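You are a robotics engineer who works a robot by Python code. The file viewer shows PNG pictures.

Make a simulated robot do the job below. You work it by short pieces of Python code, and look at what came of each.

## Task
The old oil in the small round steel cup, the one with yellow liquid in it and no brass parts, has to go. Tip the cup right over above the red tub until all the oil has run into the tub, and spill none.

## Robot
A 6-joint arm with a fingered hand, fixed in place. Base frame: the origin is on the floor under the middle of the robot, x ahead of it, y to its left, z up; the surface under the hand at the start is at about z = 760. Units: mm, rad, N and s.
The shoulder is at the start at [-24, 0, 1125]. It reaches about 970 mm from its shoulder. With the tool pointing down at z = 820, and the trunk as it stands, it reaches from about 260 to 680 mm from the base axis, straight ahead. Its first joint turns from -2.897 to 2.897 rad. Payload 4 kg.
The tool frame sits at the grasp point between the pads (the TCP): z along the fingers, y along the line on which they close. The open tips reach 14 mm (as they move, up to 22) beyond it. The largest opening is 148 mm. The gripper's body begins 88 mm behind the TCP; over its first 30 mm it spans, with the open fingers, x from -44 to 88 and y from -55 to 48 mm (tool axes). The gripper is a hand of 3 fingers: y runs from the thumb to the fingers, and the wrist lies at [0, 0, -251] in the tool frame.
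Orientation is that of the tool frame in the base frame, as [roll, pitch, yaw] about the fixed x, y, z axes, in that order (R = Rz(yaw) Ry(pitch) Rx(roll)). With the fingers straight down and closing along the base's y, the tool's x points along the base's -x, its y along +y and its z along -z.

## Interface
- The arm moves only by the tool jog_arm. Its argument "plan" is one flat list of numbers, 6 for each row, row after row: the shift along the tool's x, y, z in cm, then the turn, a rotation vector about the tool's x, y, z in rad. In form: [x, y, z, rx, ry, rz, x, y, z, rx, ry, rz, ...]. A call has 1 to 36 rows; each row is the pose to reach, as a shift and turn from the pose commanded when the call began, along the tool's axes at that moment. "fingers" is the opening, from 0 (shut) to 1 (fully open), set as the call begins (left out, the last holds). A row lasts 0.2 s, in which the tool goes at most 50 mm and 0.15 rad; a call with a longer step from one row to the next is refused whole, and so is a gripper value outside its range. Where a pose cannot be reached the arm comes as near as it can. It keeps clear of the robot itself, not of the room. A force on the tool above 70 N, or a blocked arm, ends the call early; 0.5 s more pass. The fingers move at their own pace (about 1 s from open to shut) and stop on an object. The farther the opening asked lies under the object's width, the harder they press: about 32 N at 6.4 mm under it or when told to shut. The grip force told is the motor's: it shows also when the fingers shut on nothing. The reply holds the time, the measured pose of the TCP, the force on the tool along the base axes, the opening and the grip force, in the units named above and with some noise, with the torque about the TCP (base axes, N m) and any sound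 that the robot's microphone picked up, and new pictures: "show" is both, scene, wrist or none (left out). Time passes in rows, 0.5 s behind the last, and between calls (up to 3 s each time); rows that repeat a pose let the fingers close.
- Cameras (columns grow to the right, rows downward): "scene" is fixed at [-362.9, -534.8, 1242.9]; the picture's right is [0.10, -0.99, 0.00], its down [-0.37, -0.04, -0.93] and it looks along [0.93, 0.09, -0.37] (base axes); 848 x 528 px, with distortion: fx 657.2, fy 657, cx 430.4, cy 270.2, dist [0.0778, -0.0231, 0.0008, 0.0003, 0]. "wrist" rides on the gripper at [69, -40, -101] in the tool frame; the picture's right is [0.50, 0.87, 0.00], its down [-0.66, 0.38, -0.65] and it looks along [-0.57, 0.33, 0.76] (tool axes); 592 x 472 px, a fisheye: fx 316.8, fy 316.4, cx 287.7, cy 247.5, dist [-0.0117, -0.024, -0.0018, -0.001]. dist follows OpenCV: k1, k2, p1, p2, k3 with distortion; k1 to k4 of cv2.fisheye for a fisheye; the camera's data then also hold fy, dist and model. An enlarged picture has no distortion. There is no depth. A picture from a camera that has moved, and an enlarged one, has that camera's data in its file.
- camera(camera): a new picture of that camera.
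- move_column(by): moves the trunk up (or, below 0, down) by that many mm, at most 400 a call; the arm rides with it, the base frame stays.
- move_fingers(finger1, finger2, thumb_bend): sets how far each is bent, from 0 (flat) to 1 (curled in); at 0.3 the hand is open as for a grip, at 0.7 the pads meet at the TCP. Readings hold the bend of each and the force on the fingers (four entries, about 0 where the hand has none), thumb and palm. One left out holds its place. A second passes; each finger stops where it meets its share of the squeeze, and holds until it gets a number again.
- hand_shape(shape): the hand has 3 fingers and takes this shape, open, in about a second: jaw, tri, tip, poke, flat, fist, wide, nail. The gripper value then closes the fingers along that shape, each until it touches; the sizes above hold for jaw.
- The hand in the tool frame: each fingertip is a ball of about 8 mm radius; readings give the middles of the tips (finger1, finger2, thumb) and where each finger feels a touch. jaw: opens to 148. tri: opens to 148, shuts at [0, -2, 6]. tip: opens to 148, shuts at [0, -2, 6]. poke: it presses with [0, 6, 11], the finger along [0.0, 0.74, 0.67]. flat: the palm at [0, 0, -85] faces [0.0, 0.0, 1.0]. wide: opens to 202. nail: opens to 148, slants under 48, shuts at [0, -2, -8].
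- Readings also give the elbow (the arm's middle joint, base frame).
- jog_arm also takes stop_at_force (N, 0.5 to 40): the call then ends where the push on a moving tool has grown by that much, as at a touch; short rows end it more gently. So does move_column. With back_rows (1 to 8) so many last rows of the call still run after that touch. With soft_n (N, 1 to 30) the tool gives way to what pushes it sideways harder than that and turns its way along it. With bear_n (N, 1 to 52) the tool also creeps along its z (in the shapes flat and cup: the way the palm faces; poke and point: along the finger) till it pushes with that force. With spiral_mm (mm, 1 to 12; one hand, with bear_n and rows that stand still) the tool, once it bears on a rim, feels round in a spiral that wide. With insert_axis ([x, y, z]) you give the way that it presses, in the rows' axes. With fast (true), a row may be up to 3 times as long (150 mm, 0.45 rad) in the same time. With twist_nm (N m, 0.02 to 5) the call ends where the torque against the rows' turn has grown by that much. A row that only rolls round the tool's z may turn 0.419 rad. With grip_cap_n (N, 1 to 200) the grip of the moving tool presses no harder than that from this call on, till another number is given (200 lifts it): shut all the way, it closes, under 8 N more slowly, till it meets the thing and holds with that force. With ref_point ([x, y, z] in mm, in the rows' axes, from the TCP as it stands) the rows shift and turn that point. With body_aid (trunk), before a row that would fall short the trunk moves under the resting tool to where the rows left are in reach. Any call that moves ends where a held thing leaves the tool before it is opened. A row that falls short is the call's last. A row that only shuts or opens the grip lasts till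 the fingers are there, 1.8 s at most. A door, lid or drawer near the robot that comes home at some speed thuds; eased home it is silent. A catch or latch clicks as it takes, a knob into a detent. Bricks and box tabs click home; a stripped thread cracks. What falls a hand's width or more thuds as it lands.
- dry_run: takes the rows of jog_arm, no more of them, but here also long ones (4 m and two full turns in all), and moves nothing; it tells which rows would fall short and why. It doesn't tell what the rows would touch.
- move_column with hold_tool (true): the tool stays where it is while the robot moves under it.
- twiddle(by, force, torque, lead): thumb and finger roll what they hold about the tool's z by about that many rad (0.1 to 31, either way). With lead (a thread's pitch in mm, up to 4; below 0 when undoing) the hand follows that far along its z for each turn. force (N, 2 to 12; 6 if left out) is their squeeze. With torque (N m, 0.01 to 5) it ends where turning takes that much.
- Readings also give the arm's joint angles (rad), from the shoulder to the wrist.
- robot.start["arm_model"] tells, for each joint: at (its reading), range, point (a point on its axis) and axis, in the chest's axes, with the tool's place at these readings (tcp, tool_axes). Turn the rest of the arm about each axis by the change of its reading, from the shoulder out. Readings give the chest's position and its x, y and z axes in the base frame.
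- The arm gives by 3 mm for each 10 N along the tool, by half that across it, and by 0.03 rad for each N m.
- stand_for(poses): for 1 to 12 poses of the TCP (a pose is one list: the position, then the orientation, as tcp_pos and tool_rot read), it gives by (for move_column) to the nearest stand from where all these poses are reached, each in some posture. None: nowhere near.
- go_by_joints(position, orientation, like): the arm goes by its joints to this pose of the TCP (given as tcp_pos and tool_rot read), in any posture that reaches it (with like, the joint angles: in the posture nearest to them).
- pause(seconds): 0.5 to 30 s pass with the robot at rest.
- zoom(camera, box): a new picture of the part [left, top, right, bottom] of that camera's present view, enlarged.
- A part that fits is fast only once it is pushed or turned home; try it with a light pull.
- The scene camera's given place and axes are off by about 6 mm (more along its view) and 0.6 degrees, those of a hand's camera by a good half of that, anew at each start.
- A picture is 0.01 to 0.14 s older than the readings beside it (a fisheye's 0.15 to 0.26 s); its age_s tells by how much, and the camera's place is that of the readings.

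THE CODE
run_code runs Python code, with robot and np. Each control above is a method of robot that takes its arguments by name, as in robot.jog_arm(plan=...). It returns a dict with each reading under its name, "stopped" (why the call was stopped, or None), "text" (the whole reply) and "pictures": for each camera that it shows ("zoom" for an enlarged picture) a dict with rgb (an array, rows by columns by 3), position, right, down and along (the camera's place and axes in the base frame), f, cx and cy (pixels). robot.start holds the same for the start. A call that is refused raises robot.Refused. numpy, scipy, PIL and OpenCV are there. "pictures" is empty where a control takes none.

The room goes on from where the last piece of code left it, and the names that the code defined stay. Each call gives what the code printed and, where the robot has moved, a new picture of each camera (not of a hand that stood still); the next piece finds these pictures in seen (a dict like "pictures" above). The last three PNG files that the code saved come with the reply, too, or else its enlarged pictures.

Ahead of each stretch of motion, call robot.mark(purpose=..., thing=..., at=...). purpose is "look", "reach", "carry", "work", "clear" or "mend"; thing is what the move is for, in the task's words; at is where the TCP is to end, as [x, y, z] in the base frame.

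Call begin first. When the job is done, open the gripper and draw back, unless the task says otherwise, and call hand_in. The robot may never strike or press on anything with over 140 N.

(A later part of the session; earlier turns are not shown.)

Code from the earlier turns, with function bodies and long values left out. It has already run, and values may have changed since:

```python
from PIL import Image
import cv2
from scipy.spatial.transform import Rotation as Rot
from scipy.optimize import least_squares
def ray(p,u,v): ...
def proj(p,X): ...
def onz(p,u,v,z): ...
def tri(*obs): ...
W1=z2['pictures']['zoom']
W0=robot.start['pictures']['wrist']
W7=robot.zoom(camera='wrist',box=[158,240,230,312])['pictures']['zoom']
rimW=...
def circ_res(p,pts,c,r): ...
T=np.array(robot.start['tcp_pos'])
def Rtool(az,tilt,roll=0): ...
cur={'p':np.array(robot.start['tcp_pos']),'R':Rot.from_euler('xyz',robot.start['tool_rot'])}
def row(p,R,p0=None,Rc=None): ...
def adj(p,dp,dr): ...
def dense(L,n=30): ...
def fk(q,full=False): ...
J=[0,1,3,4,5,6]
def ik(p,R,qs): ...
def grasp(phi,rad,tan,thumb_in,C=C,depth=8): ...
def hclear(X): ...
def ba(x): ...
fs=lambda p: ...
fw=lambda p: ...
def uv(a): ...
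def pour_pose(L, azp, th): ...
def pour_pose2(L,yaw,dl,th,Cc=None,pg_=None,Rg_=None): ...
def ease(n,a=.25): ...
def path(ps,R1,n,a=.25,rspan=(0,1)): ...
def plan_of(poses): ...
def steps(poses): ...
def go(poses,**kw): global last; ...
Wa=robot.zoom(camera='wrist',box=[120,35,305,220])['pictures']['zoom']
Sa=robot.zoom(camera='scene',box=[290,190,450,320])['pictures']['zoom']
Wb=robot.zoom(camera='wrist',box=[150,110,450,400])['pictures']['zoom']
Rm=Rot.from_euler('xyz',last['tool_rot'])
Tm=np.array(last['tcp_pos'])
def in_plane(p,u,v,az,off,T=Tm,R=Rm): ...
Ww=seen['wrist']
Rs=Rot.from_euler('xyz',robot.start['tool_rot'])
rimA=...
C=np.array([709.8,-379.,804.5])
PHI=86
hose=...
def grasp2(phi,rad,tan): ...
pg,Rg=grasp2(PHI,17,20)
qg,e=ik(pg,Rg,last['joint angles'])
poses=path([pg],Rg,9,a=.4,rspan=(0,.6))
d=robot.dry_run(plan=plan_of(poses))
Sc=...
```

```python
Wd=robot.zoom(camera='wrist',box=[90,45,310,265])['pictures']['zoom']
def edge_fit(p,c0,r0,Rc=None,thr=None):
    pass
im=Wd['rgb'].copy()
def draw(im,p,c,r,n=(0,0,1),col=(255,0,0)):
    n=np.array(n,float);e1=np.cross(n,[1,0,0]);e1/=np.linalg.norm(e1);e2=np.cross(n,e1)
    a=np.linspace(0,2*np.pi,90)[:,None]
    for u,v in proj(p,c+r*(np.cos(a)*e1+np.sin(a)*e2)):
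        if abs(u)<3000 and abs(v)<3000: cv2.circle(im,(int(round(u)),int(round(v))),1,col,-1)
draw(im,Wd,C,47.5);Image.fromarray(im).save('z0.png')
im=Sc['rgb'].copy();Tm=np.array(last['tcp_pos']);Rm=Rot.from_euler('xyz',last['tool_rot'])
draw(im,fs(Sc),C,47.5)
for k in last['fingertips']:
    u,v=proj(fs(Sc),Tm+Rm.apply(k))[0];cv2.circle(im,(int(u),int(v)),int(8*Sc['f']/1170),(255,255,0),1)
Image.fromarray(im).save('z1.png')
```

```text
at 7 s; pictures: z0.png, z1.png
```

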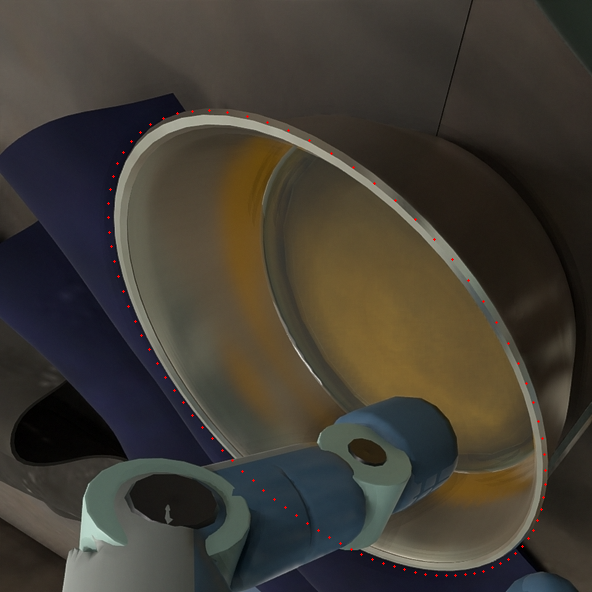

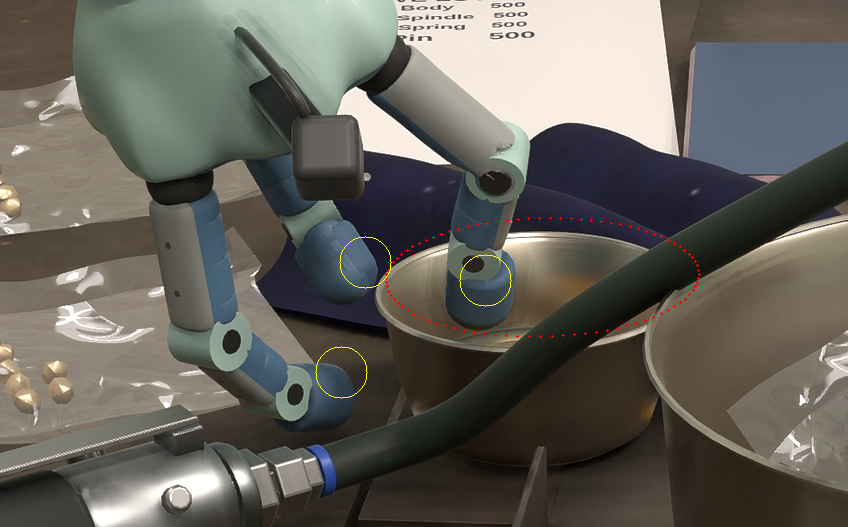

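```python
pgc=pg+np.array([0,0,-2.5])
robot.mark(purpose='reach',thing='small steel cup with the old oil',at=[float(x) for x in pgc])
go([(pgc,Rg)],fingers=0.17)
go([(pgc,Rg)]*3,fingers=0.0)
Wc=robot.zoom(camera='wrist',box=[90,45,390,345])['pictures']['zoom']
Sc=robot.zoom(camera='scene',box=[320,230,440,320])['pictures']['zoom']
```

```text
t: 8.0
tcp_pos: [710.8, -332.2, 792.4]
tool_rot: [-2.823, 0.332, -3.106]
force: [-0.4, 0.1, 0.2]
wrist_torque: [0.0, 0.02, -0.03]
grip_width: 33.0
gripper_force: 0.8
shape: jaw
bend: [0.62, 0.62, 0.61]
finger forces: [0.1, 0.0, 0.0, 0.0, 0.0, 0.1]
fingertips: [[20.1, 12.0, 5.8], [-20.1, 12.3, 6.0], [0.3, -24.3, 6.5]]
joint angles: [0.368, 1.318, 0.0, 0.583, -0.192, 0.702, -1.787]
elbow: [325.4, -133.7, 1136.3]
joints allow a turn about the tool's z of: [4.712, -1.222]
trunk travel left (down, up): [-275.0, 42.0]
chest position: [-54.2, -0.5, 1129.2]
chest axes: [[0.9912, 0.0, -0.1322], [0.0, 1.0, 0.0], [0.1322, 0.0, 0.9912]]
t: 10.2
tcp_pos: [710.8, -332.3, 792.0]
tool_rot: [-2.825, 0.332, -3.106]
force: [0.3, -0.1, 0.7]
mean force: [0.01, -0.1, -0.15]
wrist_torque: [0.06, 0.02, -0.01]
grip_width: 11.8
gripper_force: 32.3
shape: jaw
bend: [0.72, 0.73, 0.67]
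finger forces: [0.1, 0.0, 0.0, 0.0, 25.5, 0.0]
fingertips: [[3.1, 3.9, 2.2], [-3.5, 3.3, 1.1], [-0.2, -9.2, 2.8]]
touch: [-, -, [-1.3, -5.5, 2.7]]
joint angles: [0.37, 1.319, 0.0, 0.581, -0.188, 0.702, -1.789]
elbow: [327.1, -133.7, 1133.3]
joints allow a turn about the tool's z of: [4.712, -1.222]
trunk travel left (down, up): [-275.0, 42.0]
chest position: [-54.1, -0.6, 1129.2]
chest axes: [[0.9912, 0.0, -0.1323], [0.0, 1.0, 0.0001], [0.1323, -0.0001, 0.9912]]
at 10 s; pictures: scene, wrist, 077_zoom.png, 078_zoom.png
```

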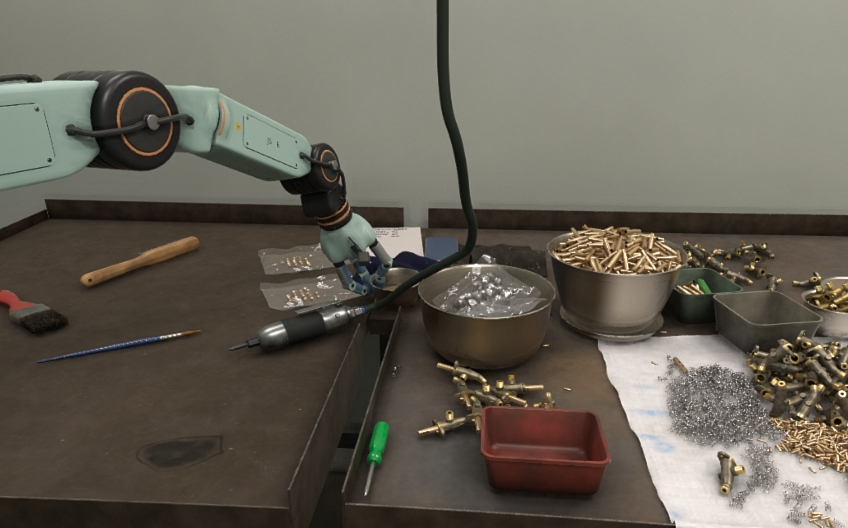

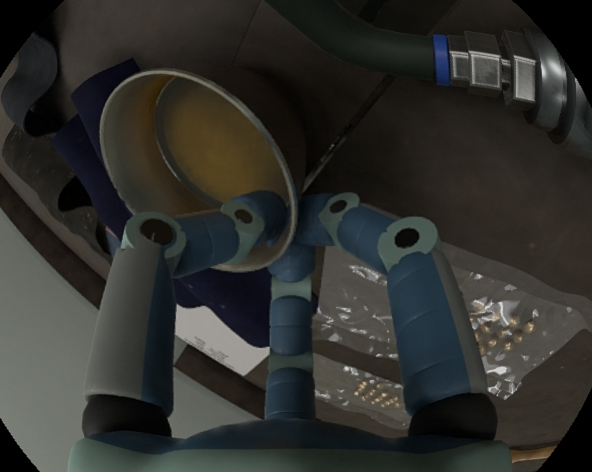

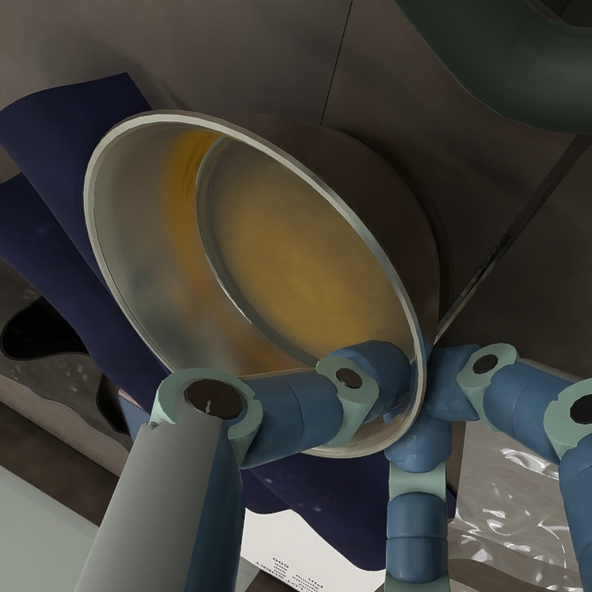

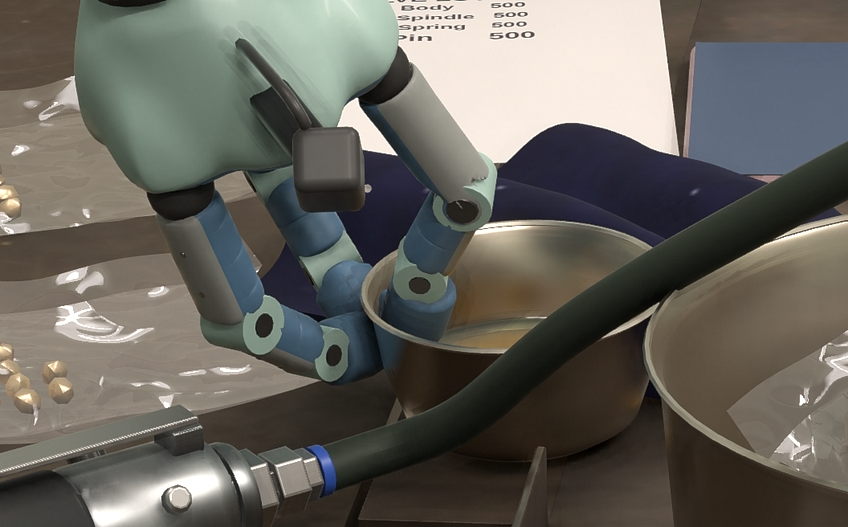

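```python
Wgrip=Wc;Tgrip=np.array(last['tcp_pos']);Rgrip=Rot.from_euler('xyz',last['tool_rot'])
pl=pgc+np.array([0,0,28.])
robot.mark(purpose='carry',thing='small steel cup with the old oil',at=[float(x) for x in pl])
poses=path([pl],Rg,8,a=.45)
go(poses+[poses[-1]]*2)
We=robot.zoom(camera='wrist',box=[80,45,380,345])['pictures']['zoom']
Se=robot.zoom(camera='scene',box=[320,215,440,315])['pictures']['zoom']
```

```text
t: 12.3
tcp_pos: [712.7, -332.2, 821.8]
tool_rot: [-2.825, 0.334, -3.106]
force: [0.5, 0.1, -0.6]
mean force: [-0.09, -0.56, -1.08]
wrist_torque: [0.06, 0.02, 0.0]
grip_width: 11.5
gripper_force: 31.6
shape: jaw
bend: [0.72, 0.73, 0.67]
finger forces: [0.1, 0.1, 0.0, 0.1, 26.9, 0.0]
fingertips: [[3.1, 3.9, 2.2], [-2.6, 2.1, 0.7], [-0.2, -9.2, 2.8]]
touch: [-, -, [0.0, -4.9, 3.3]]
joint angles: [0.37, 1.255, 0.0, 0.632, -0.185, 0.716, -1.794]
elbow: [325.7, -135.6, 1158.3]
joints allow a turn about the tool's z of: [4.712, -1.222]
trunk travel left (down, up): [-275.0, 42.0]
chest position: [-54.0, -0.6, 1129.2]
chest axes: [[0.9912, 0.0, -0.1324], [0.0, 1.0, 0.0001], [0.1324, -0.0001, 0.9912]]
at 12 s; pictures: scene, wrist, 081_zoom.png, 082_zoom.png
```

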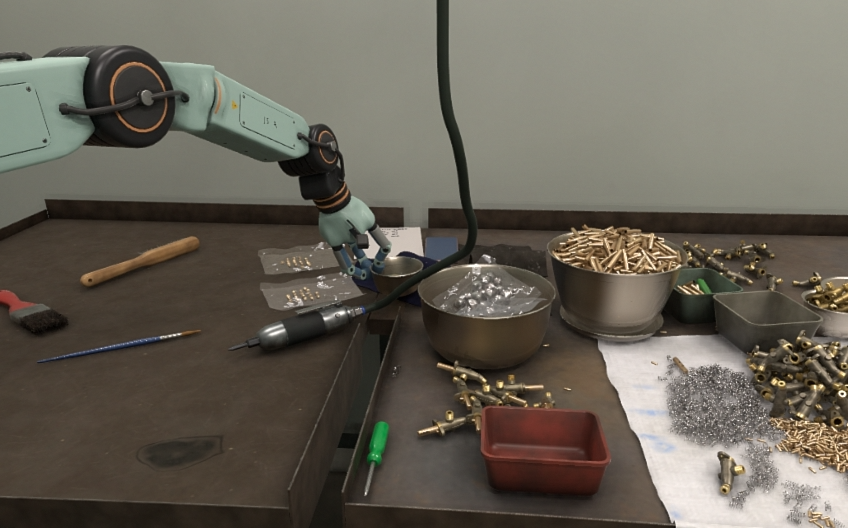

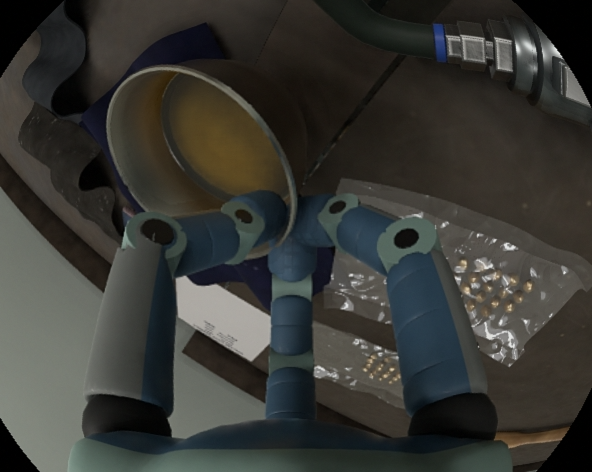

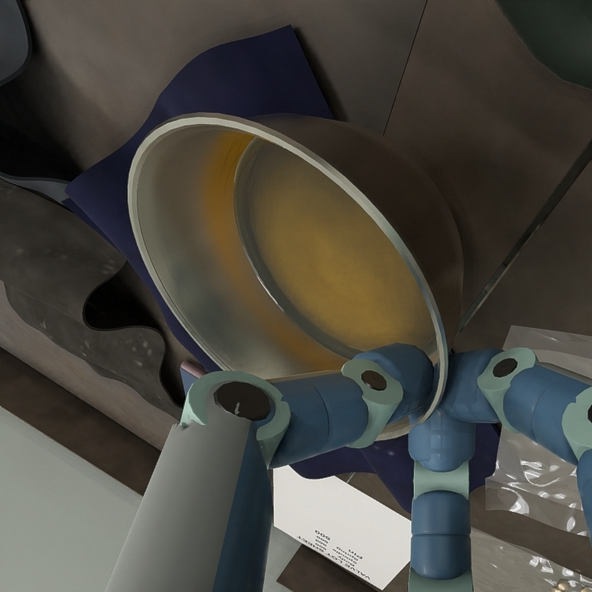

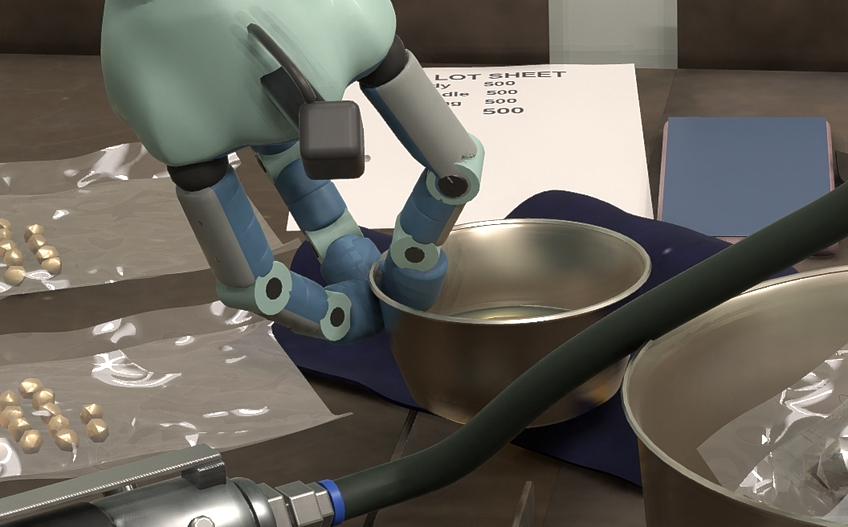

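```python
def fit_cup(p,pts,c0,n0,r=47.2):
    def f(x):
        n=np.array(n0)+np.cross(x[3:6],n0);n/=np.linalg.norm(n);out=[]
        for u,v in pts:
            o,d=ray(p,u,v);X=o+d*((x[:3]-o)@n)/(d@n);out.append(np.linalg.norm(X-x[:3])-r)
        return np.r_[out,0.01*x[3:6]]
    s=least_squares(f,np.r_[c0,0,0,0]);n=np.array(n0)+np.cross(s.x[3:6],n0);n/=np.linalg.norm(n)
    return s.x[:3],n,np.std(s.fun)
rimE=[(127,195),(131,165),(145,137),(170,118),(200,112),(240,117),(285,135),(330,165),(375,208),(413,260),(440,320),(449,370),(444,400),(200,355),(165,308),(140,255),(130,220)]
c,n,e=fit_cup(We,rimE,C+[0,0,28],[0,0,1.]);print(c,n,e)
rimD=[(114,215),(119,175),(137,141),(170,116),(210,109),(260,117),(320,141),(380,182),(440,238),(495,310),(530,380),(546,450),(542,505),(522,545),(485,567),(445,571),(400,565),(205,425),(160,360),(130,295),(118,250)]
print('before the grip',fit_cup(Wd,rimD,C,[0,0,1.]))
Tm=np.array(last['tcp_pos']);Rm=Rot.from_euler('xyz',last['tool_rot'])
c_t=Rm.inv().apply(c-Tm);n_t=Rm.inv().apply(n);print(c_t,n_t)
im=We['rgb'].copy();draw(im,We,c,47.2,n);Image.fromarray(im).save('z0.png')
im=Se['rgb'].copy();draw(im,fs(Se),c+[0,2.5,-3.5],47.2,n);Image.fromarray(im).save('z1.png')
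```

```text
[ 709.6115951  -375.9603819   831.47425685] [-0.03582426 -0.00726729  0.99933168] 0.08576145907554787
before the grip (array([ 709.50051044, -378.89723485,  803.62479645]), array([-4.85569567e-03,  6.66023069e-04,  9.99987989e-01]), np.float64(0.11116887667252903))
[  1.21559322 -44.7741791    3.44901929] [-0.29353806 -0.3032999  -0.90655644]
at 12 s; pictures: z0.png, z1.png
```

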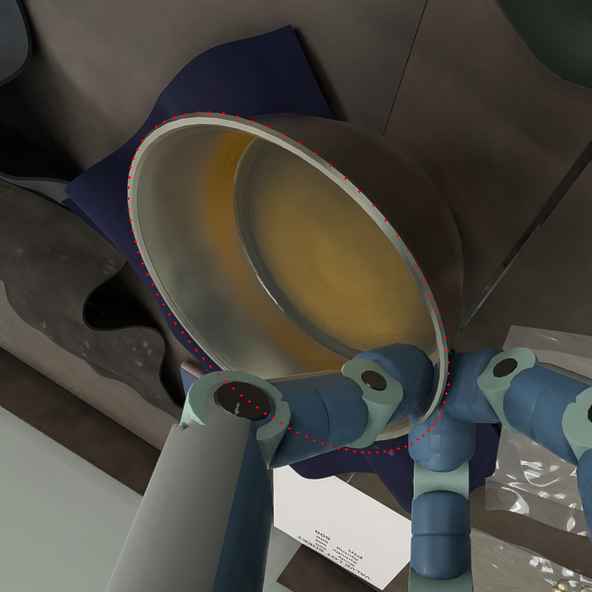

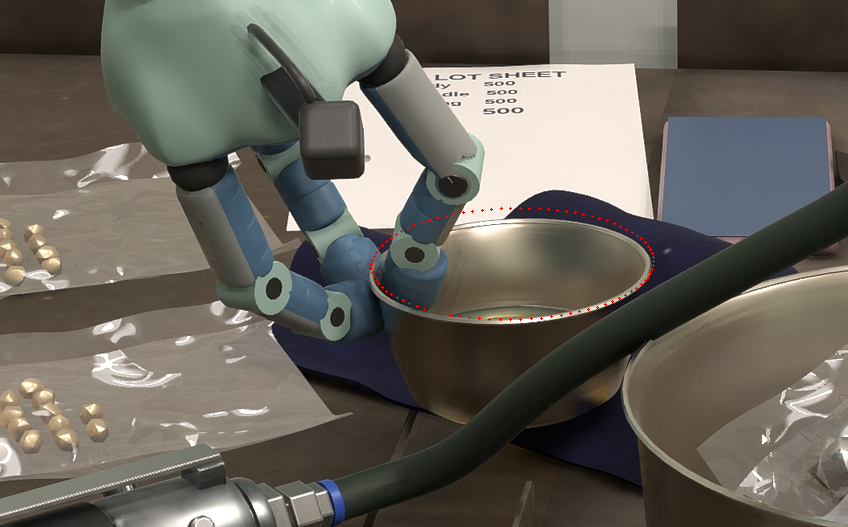

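```python
rimE2=rimE+[(385,440),(402,435),(432,420)]
c,n,e=fit_cup(We,rimE2,C+[0,0,28],[0,0,1.]);print(c,n,e)
c_t=Rm.inv().apply(c-Tm);n_t=Rm.inv().apply(n);print(c_t,n_t)
def level(R,n_t):
    n=R.apply(n_t);ax=np.cross(n,[0,0,1]);return Rot.from_rotvec(ax/np.linalg.norm(ax)*np.arccos(n[2]))*R
Rlev=level(Rg,n_t)
def cup_pose(L,yaw,dl,th):
    a=PHI+180+dl;lt=c_t+Rlev.inv().apply(46*uv(a))
    R=Rot.from_euler('z',np.radians(yaw))*Rot.from_rotvec(np.cross([0,0,1],uv(a))*np.radians(th))*Rlev
    return np.array(L)-R.apply(lt),R
def check(poses,q,every=1):
    q=np.array(q)
    for i,(p,R) in enumerate(poses):
        qn,e=ik(p,R,q);pts=fk(qn,True)[2]
        cc=p+R.apply(c_t);nn=R.apply(n_t)
        hand=[p+R.apply(k) for k in ([69,-40,-101],[0,0,-110],[0,0,-180],[0,0,-251])]
        if i%every==0 or i==len(poses)-1: print(i,p.round(),qn[J].round(2),'dq',np.abs(qn-q).max().round(2),'e',round(e),'tilt',round(np.degrees(np.arccos(np.clip(nn[2],-1,1)))),'hose cup',round(min(hclear(cc),hclear(cc-40*nn))),'hand',[round(hclear(h)) for h in hand])
        q=qn
    return q
LIP=np.array([271.,-594.,0]);DL=10
p_st,R_st=cup_pose(LIP+[0,0,888],-38,DL,0)
carry=path([(700,-324,885),(580,-285,940),(430,-300,950),(330,-410,925),p_st],R_st,28,a=.22,rspan=(.15,1))
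print(steps(carry));qq=check(carry,last['joint angles'])
ths=np.arange(0,141,10)
pour=[cup_pose(LIP+[0,0,np.interp(t,[0,40,60,90,140],[888,860,848,842,848])],np.interp(t,[0,50,140],[-38,-66,-72]),DL,t) for t in ths]
qq2=check(pour,qq)
```

```text
[ 711.38372921 -377.26726905  828.91250224] [-0.0393911   0.03138394  0.99873089] 0.49724359478502306
[  0.42619202 -45.14577296   6.71241687] [-0.29127291 -0.26651893 -0.91876425]
(np.float64(29.650100568718987), 0.03325556179424452)
0 [ 711. -332.  824.] [ 0.37  1.25  0.64 -0.18  0.71 -1.8 ] dq 0.01 e 0 tilt 3 hose cup 89 hand [91, 150, 201, 258]
1 [ 710. -331.  834.] [ 0.37  1.22  0.67 -0.18  0.72 -1.8 ] dq 0.03 e 0 tilt 3 hose cup 89 hand [99, 158, 210, 267]
2 [ 709. -330.  851.] [ 0.37  1.18  0.7  -0.18  0.72 -1.8 ] dq 0.04 e 0 tilt 3 hose cup 91 hand [112, 171, 223, 280]
3 [ 705. -327.  871.] [ 0.37  1.12  0.76 -0.18  0.72 -1.8 ] dq 0.06 e 0 tilt 3 hose cup 95 hand [129, 186, 239, 294]
4 [ 697. -322.  891.] [ 0.37  1.05  0.86 -0.19  0.7  -1.79] dq 0.1 e 0 tilt 3 hose cup 96 hand [146, 201, 255, 295]
5 [ 681. -315.  908.] [ 0.37  0.96  0.99 -0.2   0.66 -1.77] dq 0.13 e 0 tilt 3 hose cup 95 hand [163, 213, 270, 295]
6 [ 659. -307.  920.] [ 0.37  0.87  1.13 -0.24  0.61 -1.7 ] dq 0.14 e 0 tilt 3 hose cup 90 hand [181, 224, 282, 295]
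7 [ 634. -299.  929.] [ 0.36  0.79  1.27 -0.28  0.57 -1.62] dq 0.14 e 0 tilt 2 hose cup 88 hand [200, 235, 280, 292]
8 [ 606. -291.  936.] [ 0.36  0.71  1.41 -0.33  0.52 -1.54] dq 0.14 e 0 tilt 2 hose cup 92 hand [208, 245, 277, 291]
9 [ 578. -285.  940.] [ 0.37  0.64  1.53 -0.38  0.48 -1.46] dq 0.12 e 0 tilt 2 hose cup 103 hand [213, 256, 275, 290]
10 [ 549. -281.  944.] [ 0.37  0.58  1.64 -0.42  0.45 -1.39] dq 0.11 e 0 tilt 2 hose cup 118 hand [219, 256, 272, 289]
11 [ 522. -279.  947.] [ 0.39  0.53  1.74 -0.46  0.42 -1.32] dq 0.1 e 0 tilt 2 hose cup 134 hand [225, 253, 269, 288]
12 [ 495. -281.  949.] [ 0.4   0.48  1.82 -0.5   0.39 -1.27] dq 0.08 e 0 tilt 2 hose cup 151 hand [231, 249, 265, 286]
13 [ 470. -285.  950.] [ 0.43  0.44  1.89 -0.53  0.37 -1.22] dq 0.07 e 0 tilt 2 hose cup 167 hand [235, 243, 259, 282]
14 [ 445. -293.  950.] [ 0.46  0.41  1.95 -0.56  0.34 -1.2 ] dq 0.06 e 0 tilt 2 hose cup 178 hand [239, 237, 253, 277]
15 [ 421. -305.  949.] [ 0.5   0.39  2.   -0.57  0.32 -1.18] dq 0.05 e 0 tilt 1 hose cup 178 hand [242, 229, 245, 270]
16 [ 398. -320.  947.] [ 0.55  0.38  2.04 -0.58  0.3  -1.19] dq 0.05 e 0 tilt 1 hose cup 178 hand [244, 221, 236, 261]
17 [ 377. -338.  944.] [ 0.61  0.38  2.06 -0.57  0.27 -1.21] dq 0.05 e 0 tilt 1 hose cup 180 hand [245, 212, 225, 251]
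18 [ 359. -358.  940.] [ 0.66  0.39  2.06 -0.55  0.25 -1.25] dq 0.06 e 0 tilt 1 hose cup 184 hand [246, 203, 214, 239]
19 [ 344. -380.  934.] [ 0.72  0.41  2.05 -0.52  0.24 -1.29] dq 0.05 e 0 tilt 1 hose cup 189 hand [247, 195, 202, 226]
20 [ 333. -403.  927.] [ 0.77  0.45  2.02 -0.48  0.23 -1.35] dq 0.05 e 0 tilt 1 hose cup 195 hand [247, 187, 190, 212]
21 [ 325. -427.  919.] [ 0.81  0.49  1.97 -0.44  0.24 -1.39] dq 0.05 e 0 tilt 1 hose cup 200 hand [246, 179, 178, 196]
22 [ 322. -451.  910.] [ 0.84  0.54  1.91 -0.4   0.25 -1.43] dq 0.06 e 0 tilt 0 hose cup 207 hand [244, 172, 165, 179]
23 [ 321. -473.  901.] [ 0.86  0.6   1.84 -0.37  0.27 -1.46] dq 0.07 e 0 tilt 0 hose cup 213 hand [241, 166, 155, 163]
24 [ 322. -493.  894.] [ 0.88  0.64  1.78 -0.34  0.29 -1.47] dq 0.06 e 0 tilt 0 hose cup 219 hand [240, 162, 148, 149]
25 [ 323. -508.  887.] [ 0.89  0.68  1.73 -0.33  0.31 -1.49] dq 0.05 e 0 tilt 0 hose cup 224 hand [238, 160, 143, 138]
26 [ 324. -517.  884.] [ 0.9   0.7   1.69 -0.32  0.33 -1.49] dq 0.03 e 0 tilt 0 hose cup 227 hand [238, 159, 141, 133]
27 [ 324. -520.  882.] [ 0.9   0.71  1.68 -0.31  0.33 -1.49] dq 0.01 e 0 tilt 0 hose cup 228 hand [238, 159, 140, 131]
0 [ 324. -520.  882.] [ 0.9   0.71  1.68 -0.31  0.33 -1.49] dq 0.0 e 0 tilt 0 hose cup 228 hand [238, 159, 140, 131]
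1 [ 331. -526.  891.] [ 0.96  0.73  1.57  0.11  0.47 -1.8 ] dq 0.42 e 0 tilt 10 hose cup 226 hand [231, 153, 133, 126]
2 [ 335. -534.  900.] [ 1.02  0.77  1.48  0.37  0.61 -1.94] dq 0.26 e 0 tilt 20 hose cup 225 hand [230, 157, 142, 144]
3 [ 336. -545.  907.] [ 1.09  0.8   1.41  0.57  0.73 -2.01] dq 0.2 e 0 tilt 30 hose cup 226 hand [233, 169, 164, 176]
4 [ 334. -556.  914.] [ 1.16  0.85  1.36  0.76  0.84 -2.06] dq 0.19 e 0 tilt 40 hose cup 222 hand [240, 189, 195, 216]
5 [ 328. -568.  920.] [ 1.22  0.89  1.34  0.95  0.92 -2.11] dq 0.19 e 0 tilt 50 hose cup 219 hand [251, 212, 229, 259]
6 [ 318. -574.  924.] [ 1.29  0.95  1.29  1.08  1.06 -2.2 ] dq 0.14 e 0 tilt 60 hose cup 219 hand [271, 240, 268, 305]
7 [ 306. -582.  929.] [ 1.35  1.03  1.23  1.2   1.22 -2.24] dq 0.15 e 0 tilt 70 hose cup 219 hand [290, 267, 305, 350]
8 [ 293. -589.  933.] [ 1.4   1.12  1.16  1.3   1.36 -2.25] dq 0.15 e 0 tilt 80 hose cup 221 hand [310, 295, 342, 392]
9 [ 279. -596.  933.] [ 1.44  1.22  1.07  1.39  1.51 -2.24] dq 0.14 e 0 tilt 90 hose cup 225 hand [329, 322, 377, 433]
10 [ 265. -604.  934.] [ 1.47  1.33  0.96  1.5   1.64 -2.2 ] dq 0.13 e 0 tilt 100 hose cup 229 hand [346, 346, 407, 469]
11 [ 250. -610.  932.] [ 1.49  1.46  0.84  1.62  1.76 -2.14] dq 0.13 e 0 tilt 110 hose cup 235 hand [362, 369, 434, 500]
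12 [ 237. -617.  927.] [ 1.49  1.6   0.68  1.76  1.86 -2.04] dq 0.16 e 0 tilt 120 hose cup 243 hand [375, 388, 456, 525]
13 [ 224. -622.  920.] [ 1.48  1.79  0.42  1.95  1.91 -1.87] dq 0.26 e 0 tilt 130 hose cup 251 hand [386, 404, 473, 543]
14 [ 213. -626.  911.] [ 1.47  1.95  0.21  2.15  1.92 -1.74] dq 0.21 e 9 tilt 140 hose cup 261 hand [395, 417, 485, 554]
at 12 s; pictures: none, as the robot has not moved
```

```python
Wf=robot.zoom(camera='wrist',box=[200,170,330,300])['pictures']['zoom']
Wg=robot.zoom(camera='wrist',box=[95,50,315,270])['pictures']['zoom']
Sf=robot.zoom(camera='scene',box=[350,240,430,300])['pictures']['zoom']
c1,n1,e1=fit_cup(We,rimE,C+[0,0,28],[0,0,1.])
for i,p in enumerate([Wf,Wg,Sf]):
    im=p['rgb'].copy()
    if i<2: draw(im,p,c1,47.2,n1)
    Image.fromarray(im).save(f'z{i}.png')
```

```text
at 12 s; pictures: z0.png, z1.png, z2.png
```

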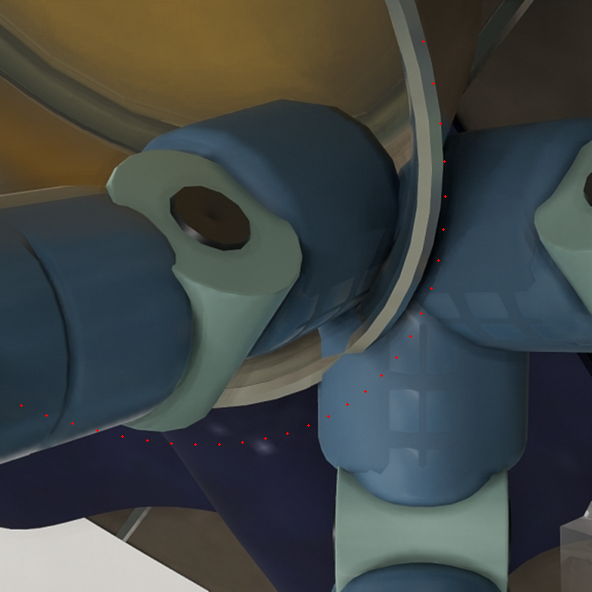

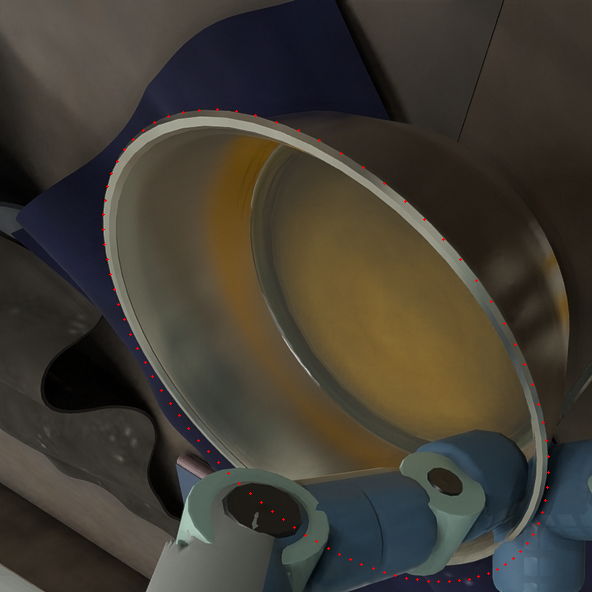

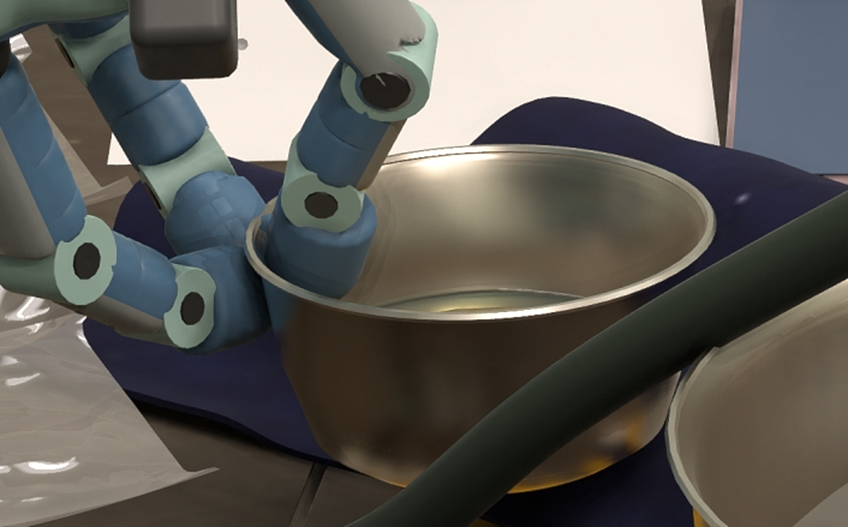

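```python
Sg=robot.zoom(camera='scene',box=[355,255,455,335])['pictures']['zoom']
Wh=robot.zoom(camera='wrist',box=[130,0,390,230])['pictures']['zoom']
r=robot.camera(camera='scene');print(r['text'])
Image.fromarray(Sg['rgb']).save('z0.png');Image.fromarray(Wh['rgb']).save('z1.png')
Image.fromarray(r['pictures']['scene']['rgb'][230:350,330:490]).resize((960,720),Image.LANCZOS).save('z2.png')
```

```text
taken
at 12 s; pictures: z0.png, z1.png, z2.png
```

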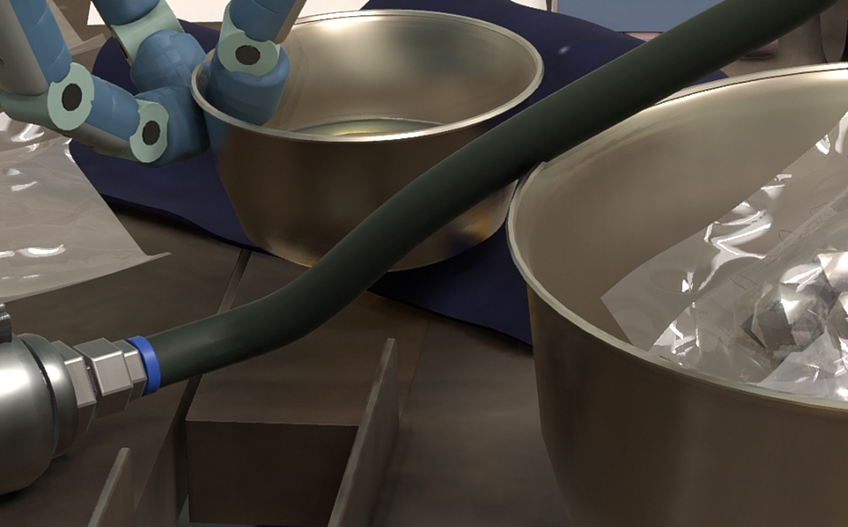

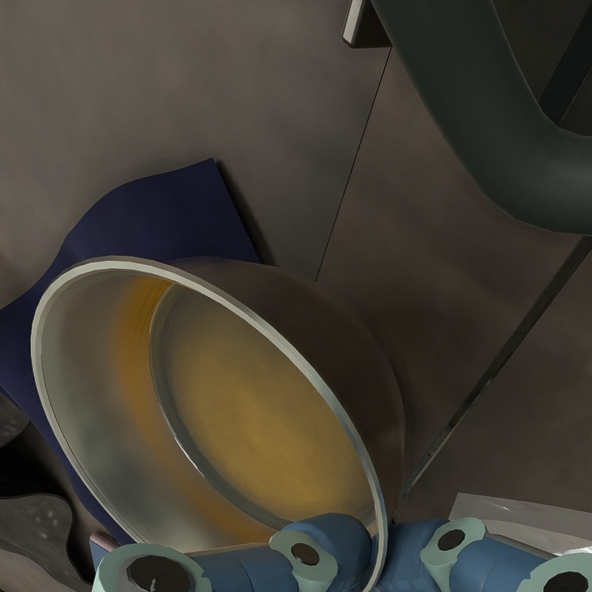

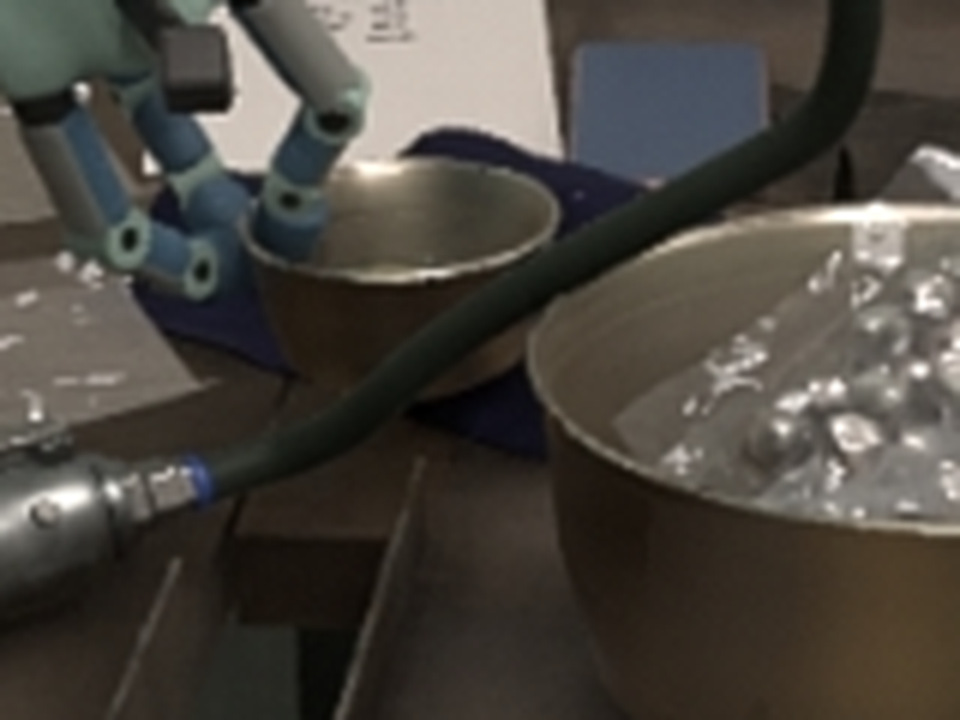

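```python
from scipy.ndimage import map_coordinates, gaussian_filter
def auto_fit(p,c,n,r=47.2,win=14,iters=3,show=None):
    g=p['rgb'].astype(float);gray=gaussian_filter(g.min(2),1.0)
    for it in range(iters):
        e1=np.cross(n,[1,0,0.1]);e1/=np.linalg.norm(e1);e2=np.cross(n,e1)
        a=np.linspace(0,2*np.pi,120,endpoint=False)[:,None]
        P=proj(p,c+r*(np.cos(a)*e1+np.sin(a)*e2));Q=proj(p,c+(r+1)*(np.cos(a)*e1+np.sin(a)*e2))
        Tn=np.roll(P,-1,0)-np.roll(P,1,0);N=np.stack([Tn[:,1],-Tn[:,0]],1);N/=np.linalg.norm(N,axis=1)[:,None];N*=np.sign(((Q-P)*N).sum(1))[:,None]
        pts=[]
        for x,nn in zip(P,N):
            s=np.arange(-win,win+.1,.5);X=x+s[:,None]*nn
            if X.min()<2 or X[:,0].max()>g.shape[1]-3 or X[:,1].max()>g.shape[0]-3: continue
            v=map_coordinates(gray,[X[:,1],X[:,0]],order=1);d=-np.gradient(v);k=d.argmax()
            if d[k]<2.0: continue
            xi=X[k]-3*nn;col=g[int(xi[1]),int(xi[0])]
            if col[0]<col[1]-12 or col[0]<col[2]-8: continue
            pts.append(X[k])
        n0=n.copy()
        def f(x):
            nn=n0+np.cross(x[3:6],n0);nn/=np.linalg.norm(nn)
            O=np.array(p['position']);D=np.array([ray(p,*u)[1] for u in pts]);X=O+D*(((x[:3]-O)@nn)/(D@nn))[:,None]
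            return np.r_[np.linalg.norm(X-x[:3],axis=1)-r,0.01*x[3:6]]
        s=least_squares(f,np.r_[c,0,0,0],loss='cauchy',f_scale=.3);c=s.x[:3];n=n0+np.cross(s.x[3:6],n0);n/=np.linalg.norm(n);win=max(5,win*.6)
    if show:
        im=p['rgb'].copy();draw(im,p,c,r,n)
        for u in pts: cv2.circle(im,(int(u[0]),int(u[1])),1,(0,255,0),-1)
        Image.fromarray(im).save(show)
    return c,n,len(pts),np.median(np.abs(s.fun))
print('table',auto_fit(Wd,C,np.array([0,0,1.])))
print('grip',auto_fit(Wgrip,C+[0,2,1],np.array([0,0,1.]),win=20,iters=4,show='z0.png'))
print('lift',auto_fit(We,c1,n1,show='z1.png'))
print('now',auto_fit(Wg,c1,n1,win=20,iters=4,show='z2.png'))
print(We['position'],Wg['position'])
```

```text
table (array([ 710.06257969, -379.29569121,  803.01888542]), array([-0.01371079,  0.00814794,  0.9998728 ]), 105, np.float64(0.12390213878235556))
grip (array([ 710.86695967, -375.36599614,  804.53911003]), array([-0.0511864 ,  0.02639905,  0.99834014]), 99, np.float64(0.015860131224613383))
lift (array([ 711.57627734, -377.35086508,  828.19188778]), array([-0.01544519,  0.03758667,  0.999174  ]), 93, np.float64(0.12004314335947797))
now (array([ 711.59549398, -377.39133838,  828.10141529]), array([-0.01430801,  0.03830738,  0.99916356]), 96, np.float64(0.11195319795248082))
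[ 611.4 -340.7  901.1] [ 611.4 -340.7  901.1]
at 12 s; pictures: z0.png, z1.png, z2.png
```

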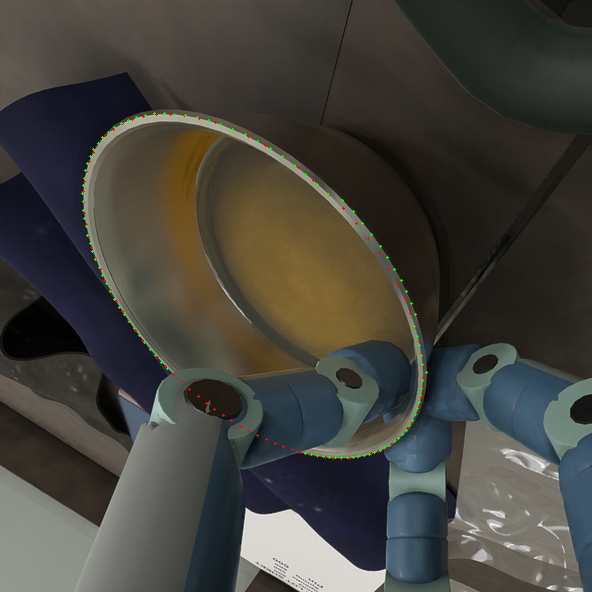

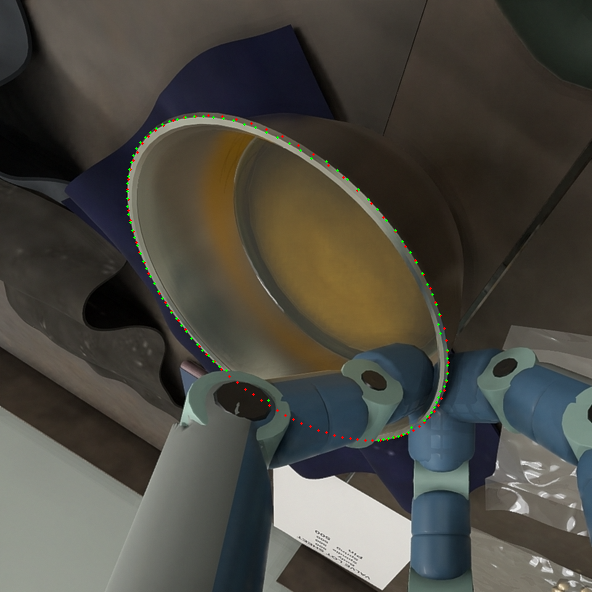

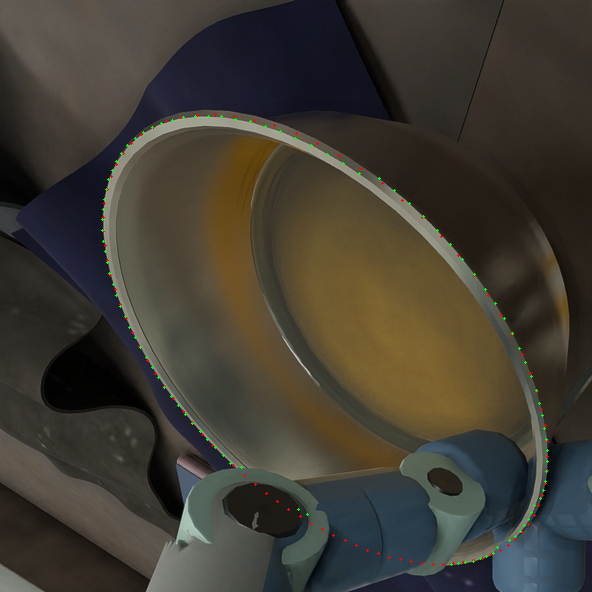

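```python
r=robot.pause(seconds=1.5);print(r['text'])
Wg2=robot.zoom(camera='wrist',box=[95,50,315,270])['pictures']['zoom']
Wf2=robot.zoom(camera='wrist',box=[200,170,330,300])['pictures']['zoom']
Sf2=robot.zoom(camera='scene',box=[350,240,430,300])['pictures']['zoom']
cc,nn,_,_=auto_fit(Wg,c1,n1,win=20,iters=4)
o=auto_fit(Wg2,cc,nn,win=14,iters=4);print(o,Wg2['position'])
Image.fromarray(np.concatenate([Wg['rgb'],Wg2['rgb']],1)).save('z0.png')
Image.fromarray(np.concatenate([Wf['rgb'],Wf2['rgb']],1)).save('z1.png')
Image.fromarray(Sf2['rgb']).save('z2.png')
```

```text
t: 13.8
tcp_pos: [712.6, -332.1, 821.7]
tool_rot: [-2.825, 0.334, -3.106]
force: [0.6, 0.9, -0.5]
mean force: [0.11, 0.23, -1.25]
wrist_torque: [0.06, -0.06, -0.02]
grip_width: 11.5
gripper_force: 31.8
shape: jaw
bend: [0.72, 0.73, 0.67]
finger forces: [0.0, 0.0, 0.0, 0.0, 27.0, 0.0]
fingertips: [[3.1, 3.9, 2.2], [-2.6, 2.1, 0.7], [-0.2, -9.2, 2.8]]
touch: [-, -, [0.1, -4.5, 3.1]]
joint angles: [0.37, 1.255, 0.0, 0.632, -0.185, 0.716, -1.794]
elbow: [325.7, -135.6, 1158.3]
trunk travel left (down, up): [-275.0, 42.0]
chest position: [-54.0, -0.6, 1129.2]
chest axes: [[0.9912, 0.0, -0.1323], [0.0, 1.0, 0.0001], [0.1323, -0.0001, 0.9912]]
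(array([ 711.5572143 , -377.25096755,  828.01392341]), array([-0.01365697,  0.03825976,  0.9991745 ]), 96, np.float64(0.10401911287143406)) [ 611.4 -340.6  901. ]
at 14 s; pictures: scene, wrist, z0.png, z1.png, z2.png
```

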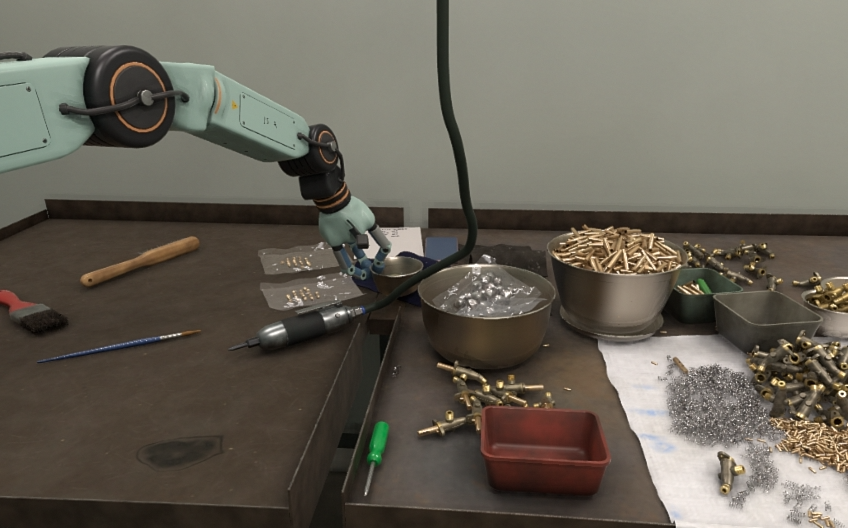

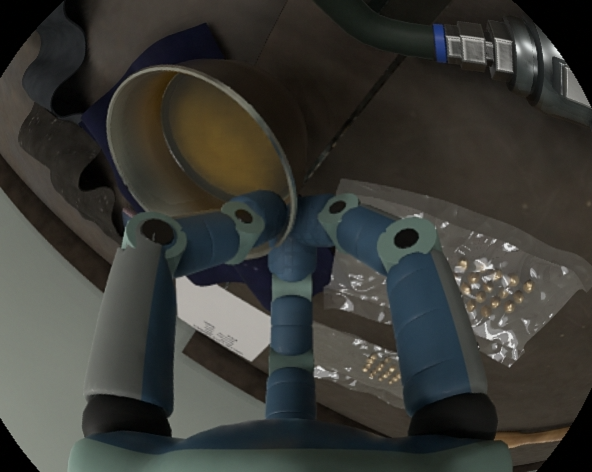

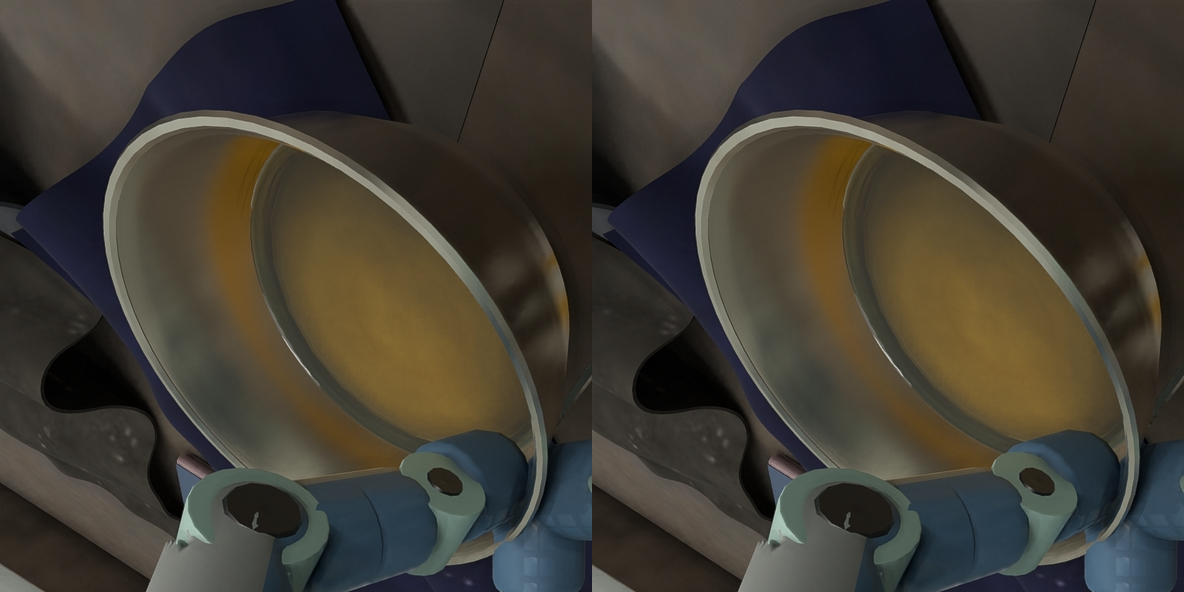

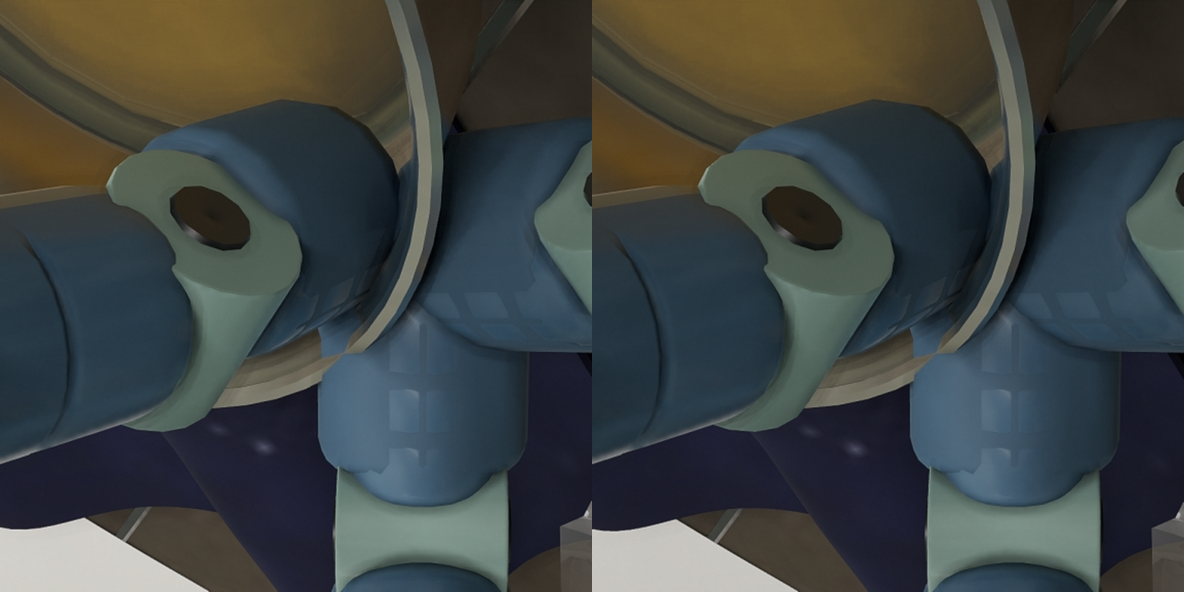

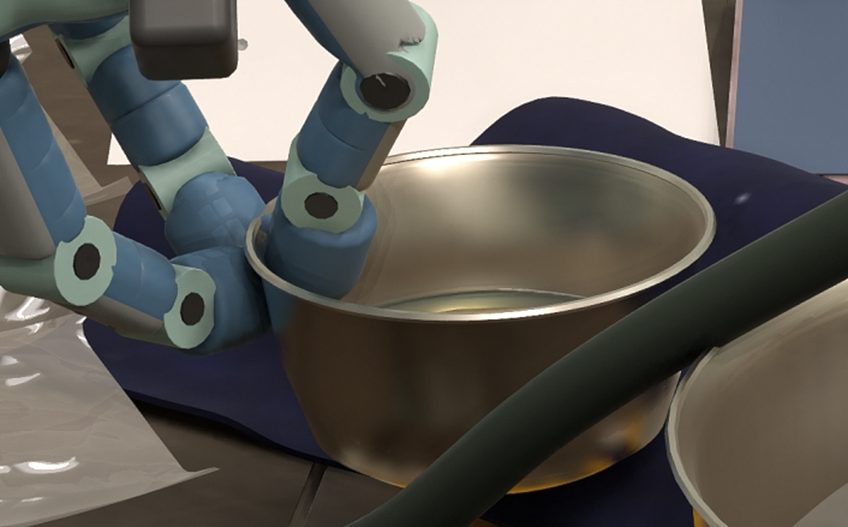

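```python
def hand_pts(p,T_,R_):
    return proj(fs(p),T_+R_.apply(np.array([[0,0,0.],[0,-4.7,3.2]])))
a=Image.fromarray(Sc['rgb']).crop((300,190,680,400)).resize((1140,630),Image.LANCZOS);a.save('z0.png')
k=Se['f']/Sc['f'];dx,dy=(hand_pts(Se,Tm,Rm)[0]-hand_pts(Sc,Tgrip,Rgrip)[0]*k)
b=Image.fromarray(Se['rgb']).transform((1140,630),Image.AFFINE,(k/3,0,300*k+dx,0,k/3,190*k+dy),Image.BICUBIC);b.save('z1.png')
Image.blend(a,b,.5).save('z2.png');print(Sc['f']/1170*3,'px per mm')
```

```text
9.862820512820512 px per mm
at 14 s; pictures: z0.png, z1.png, z2.png
```

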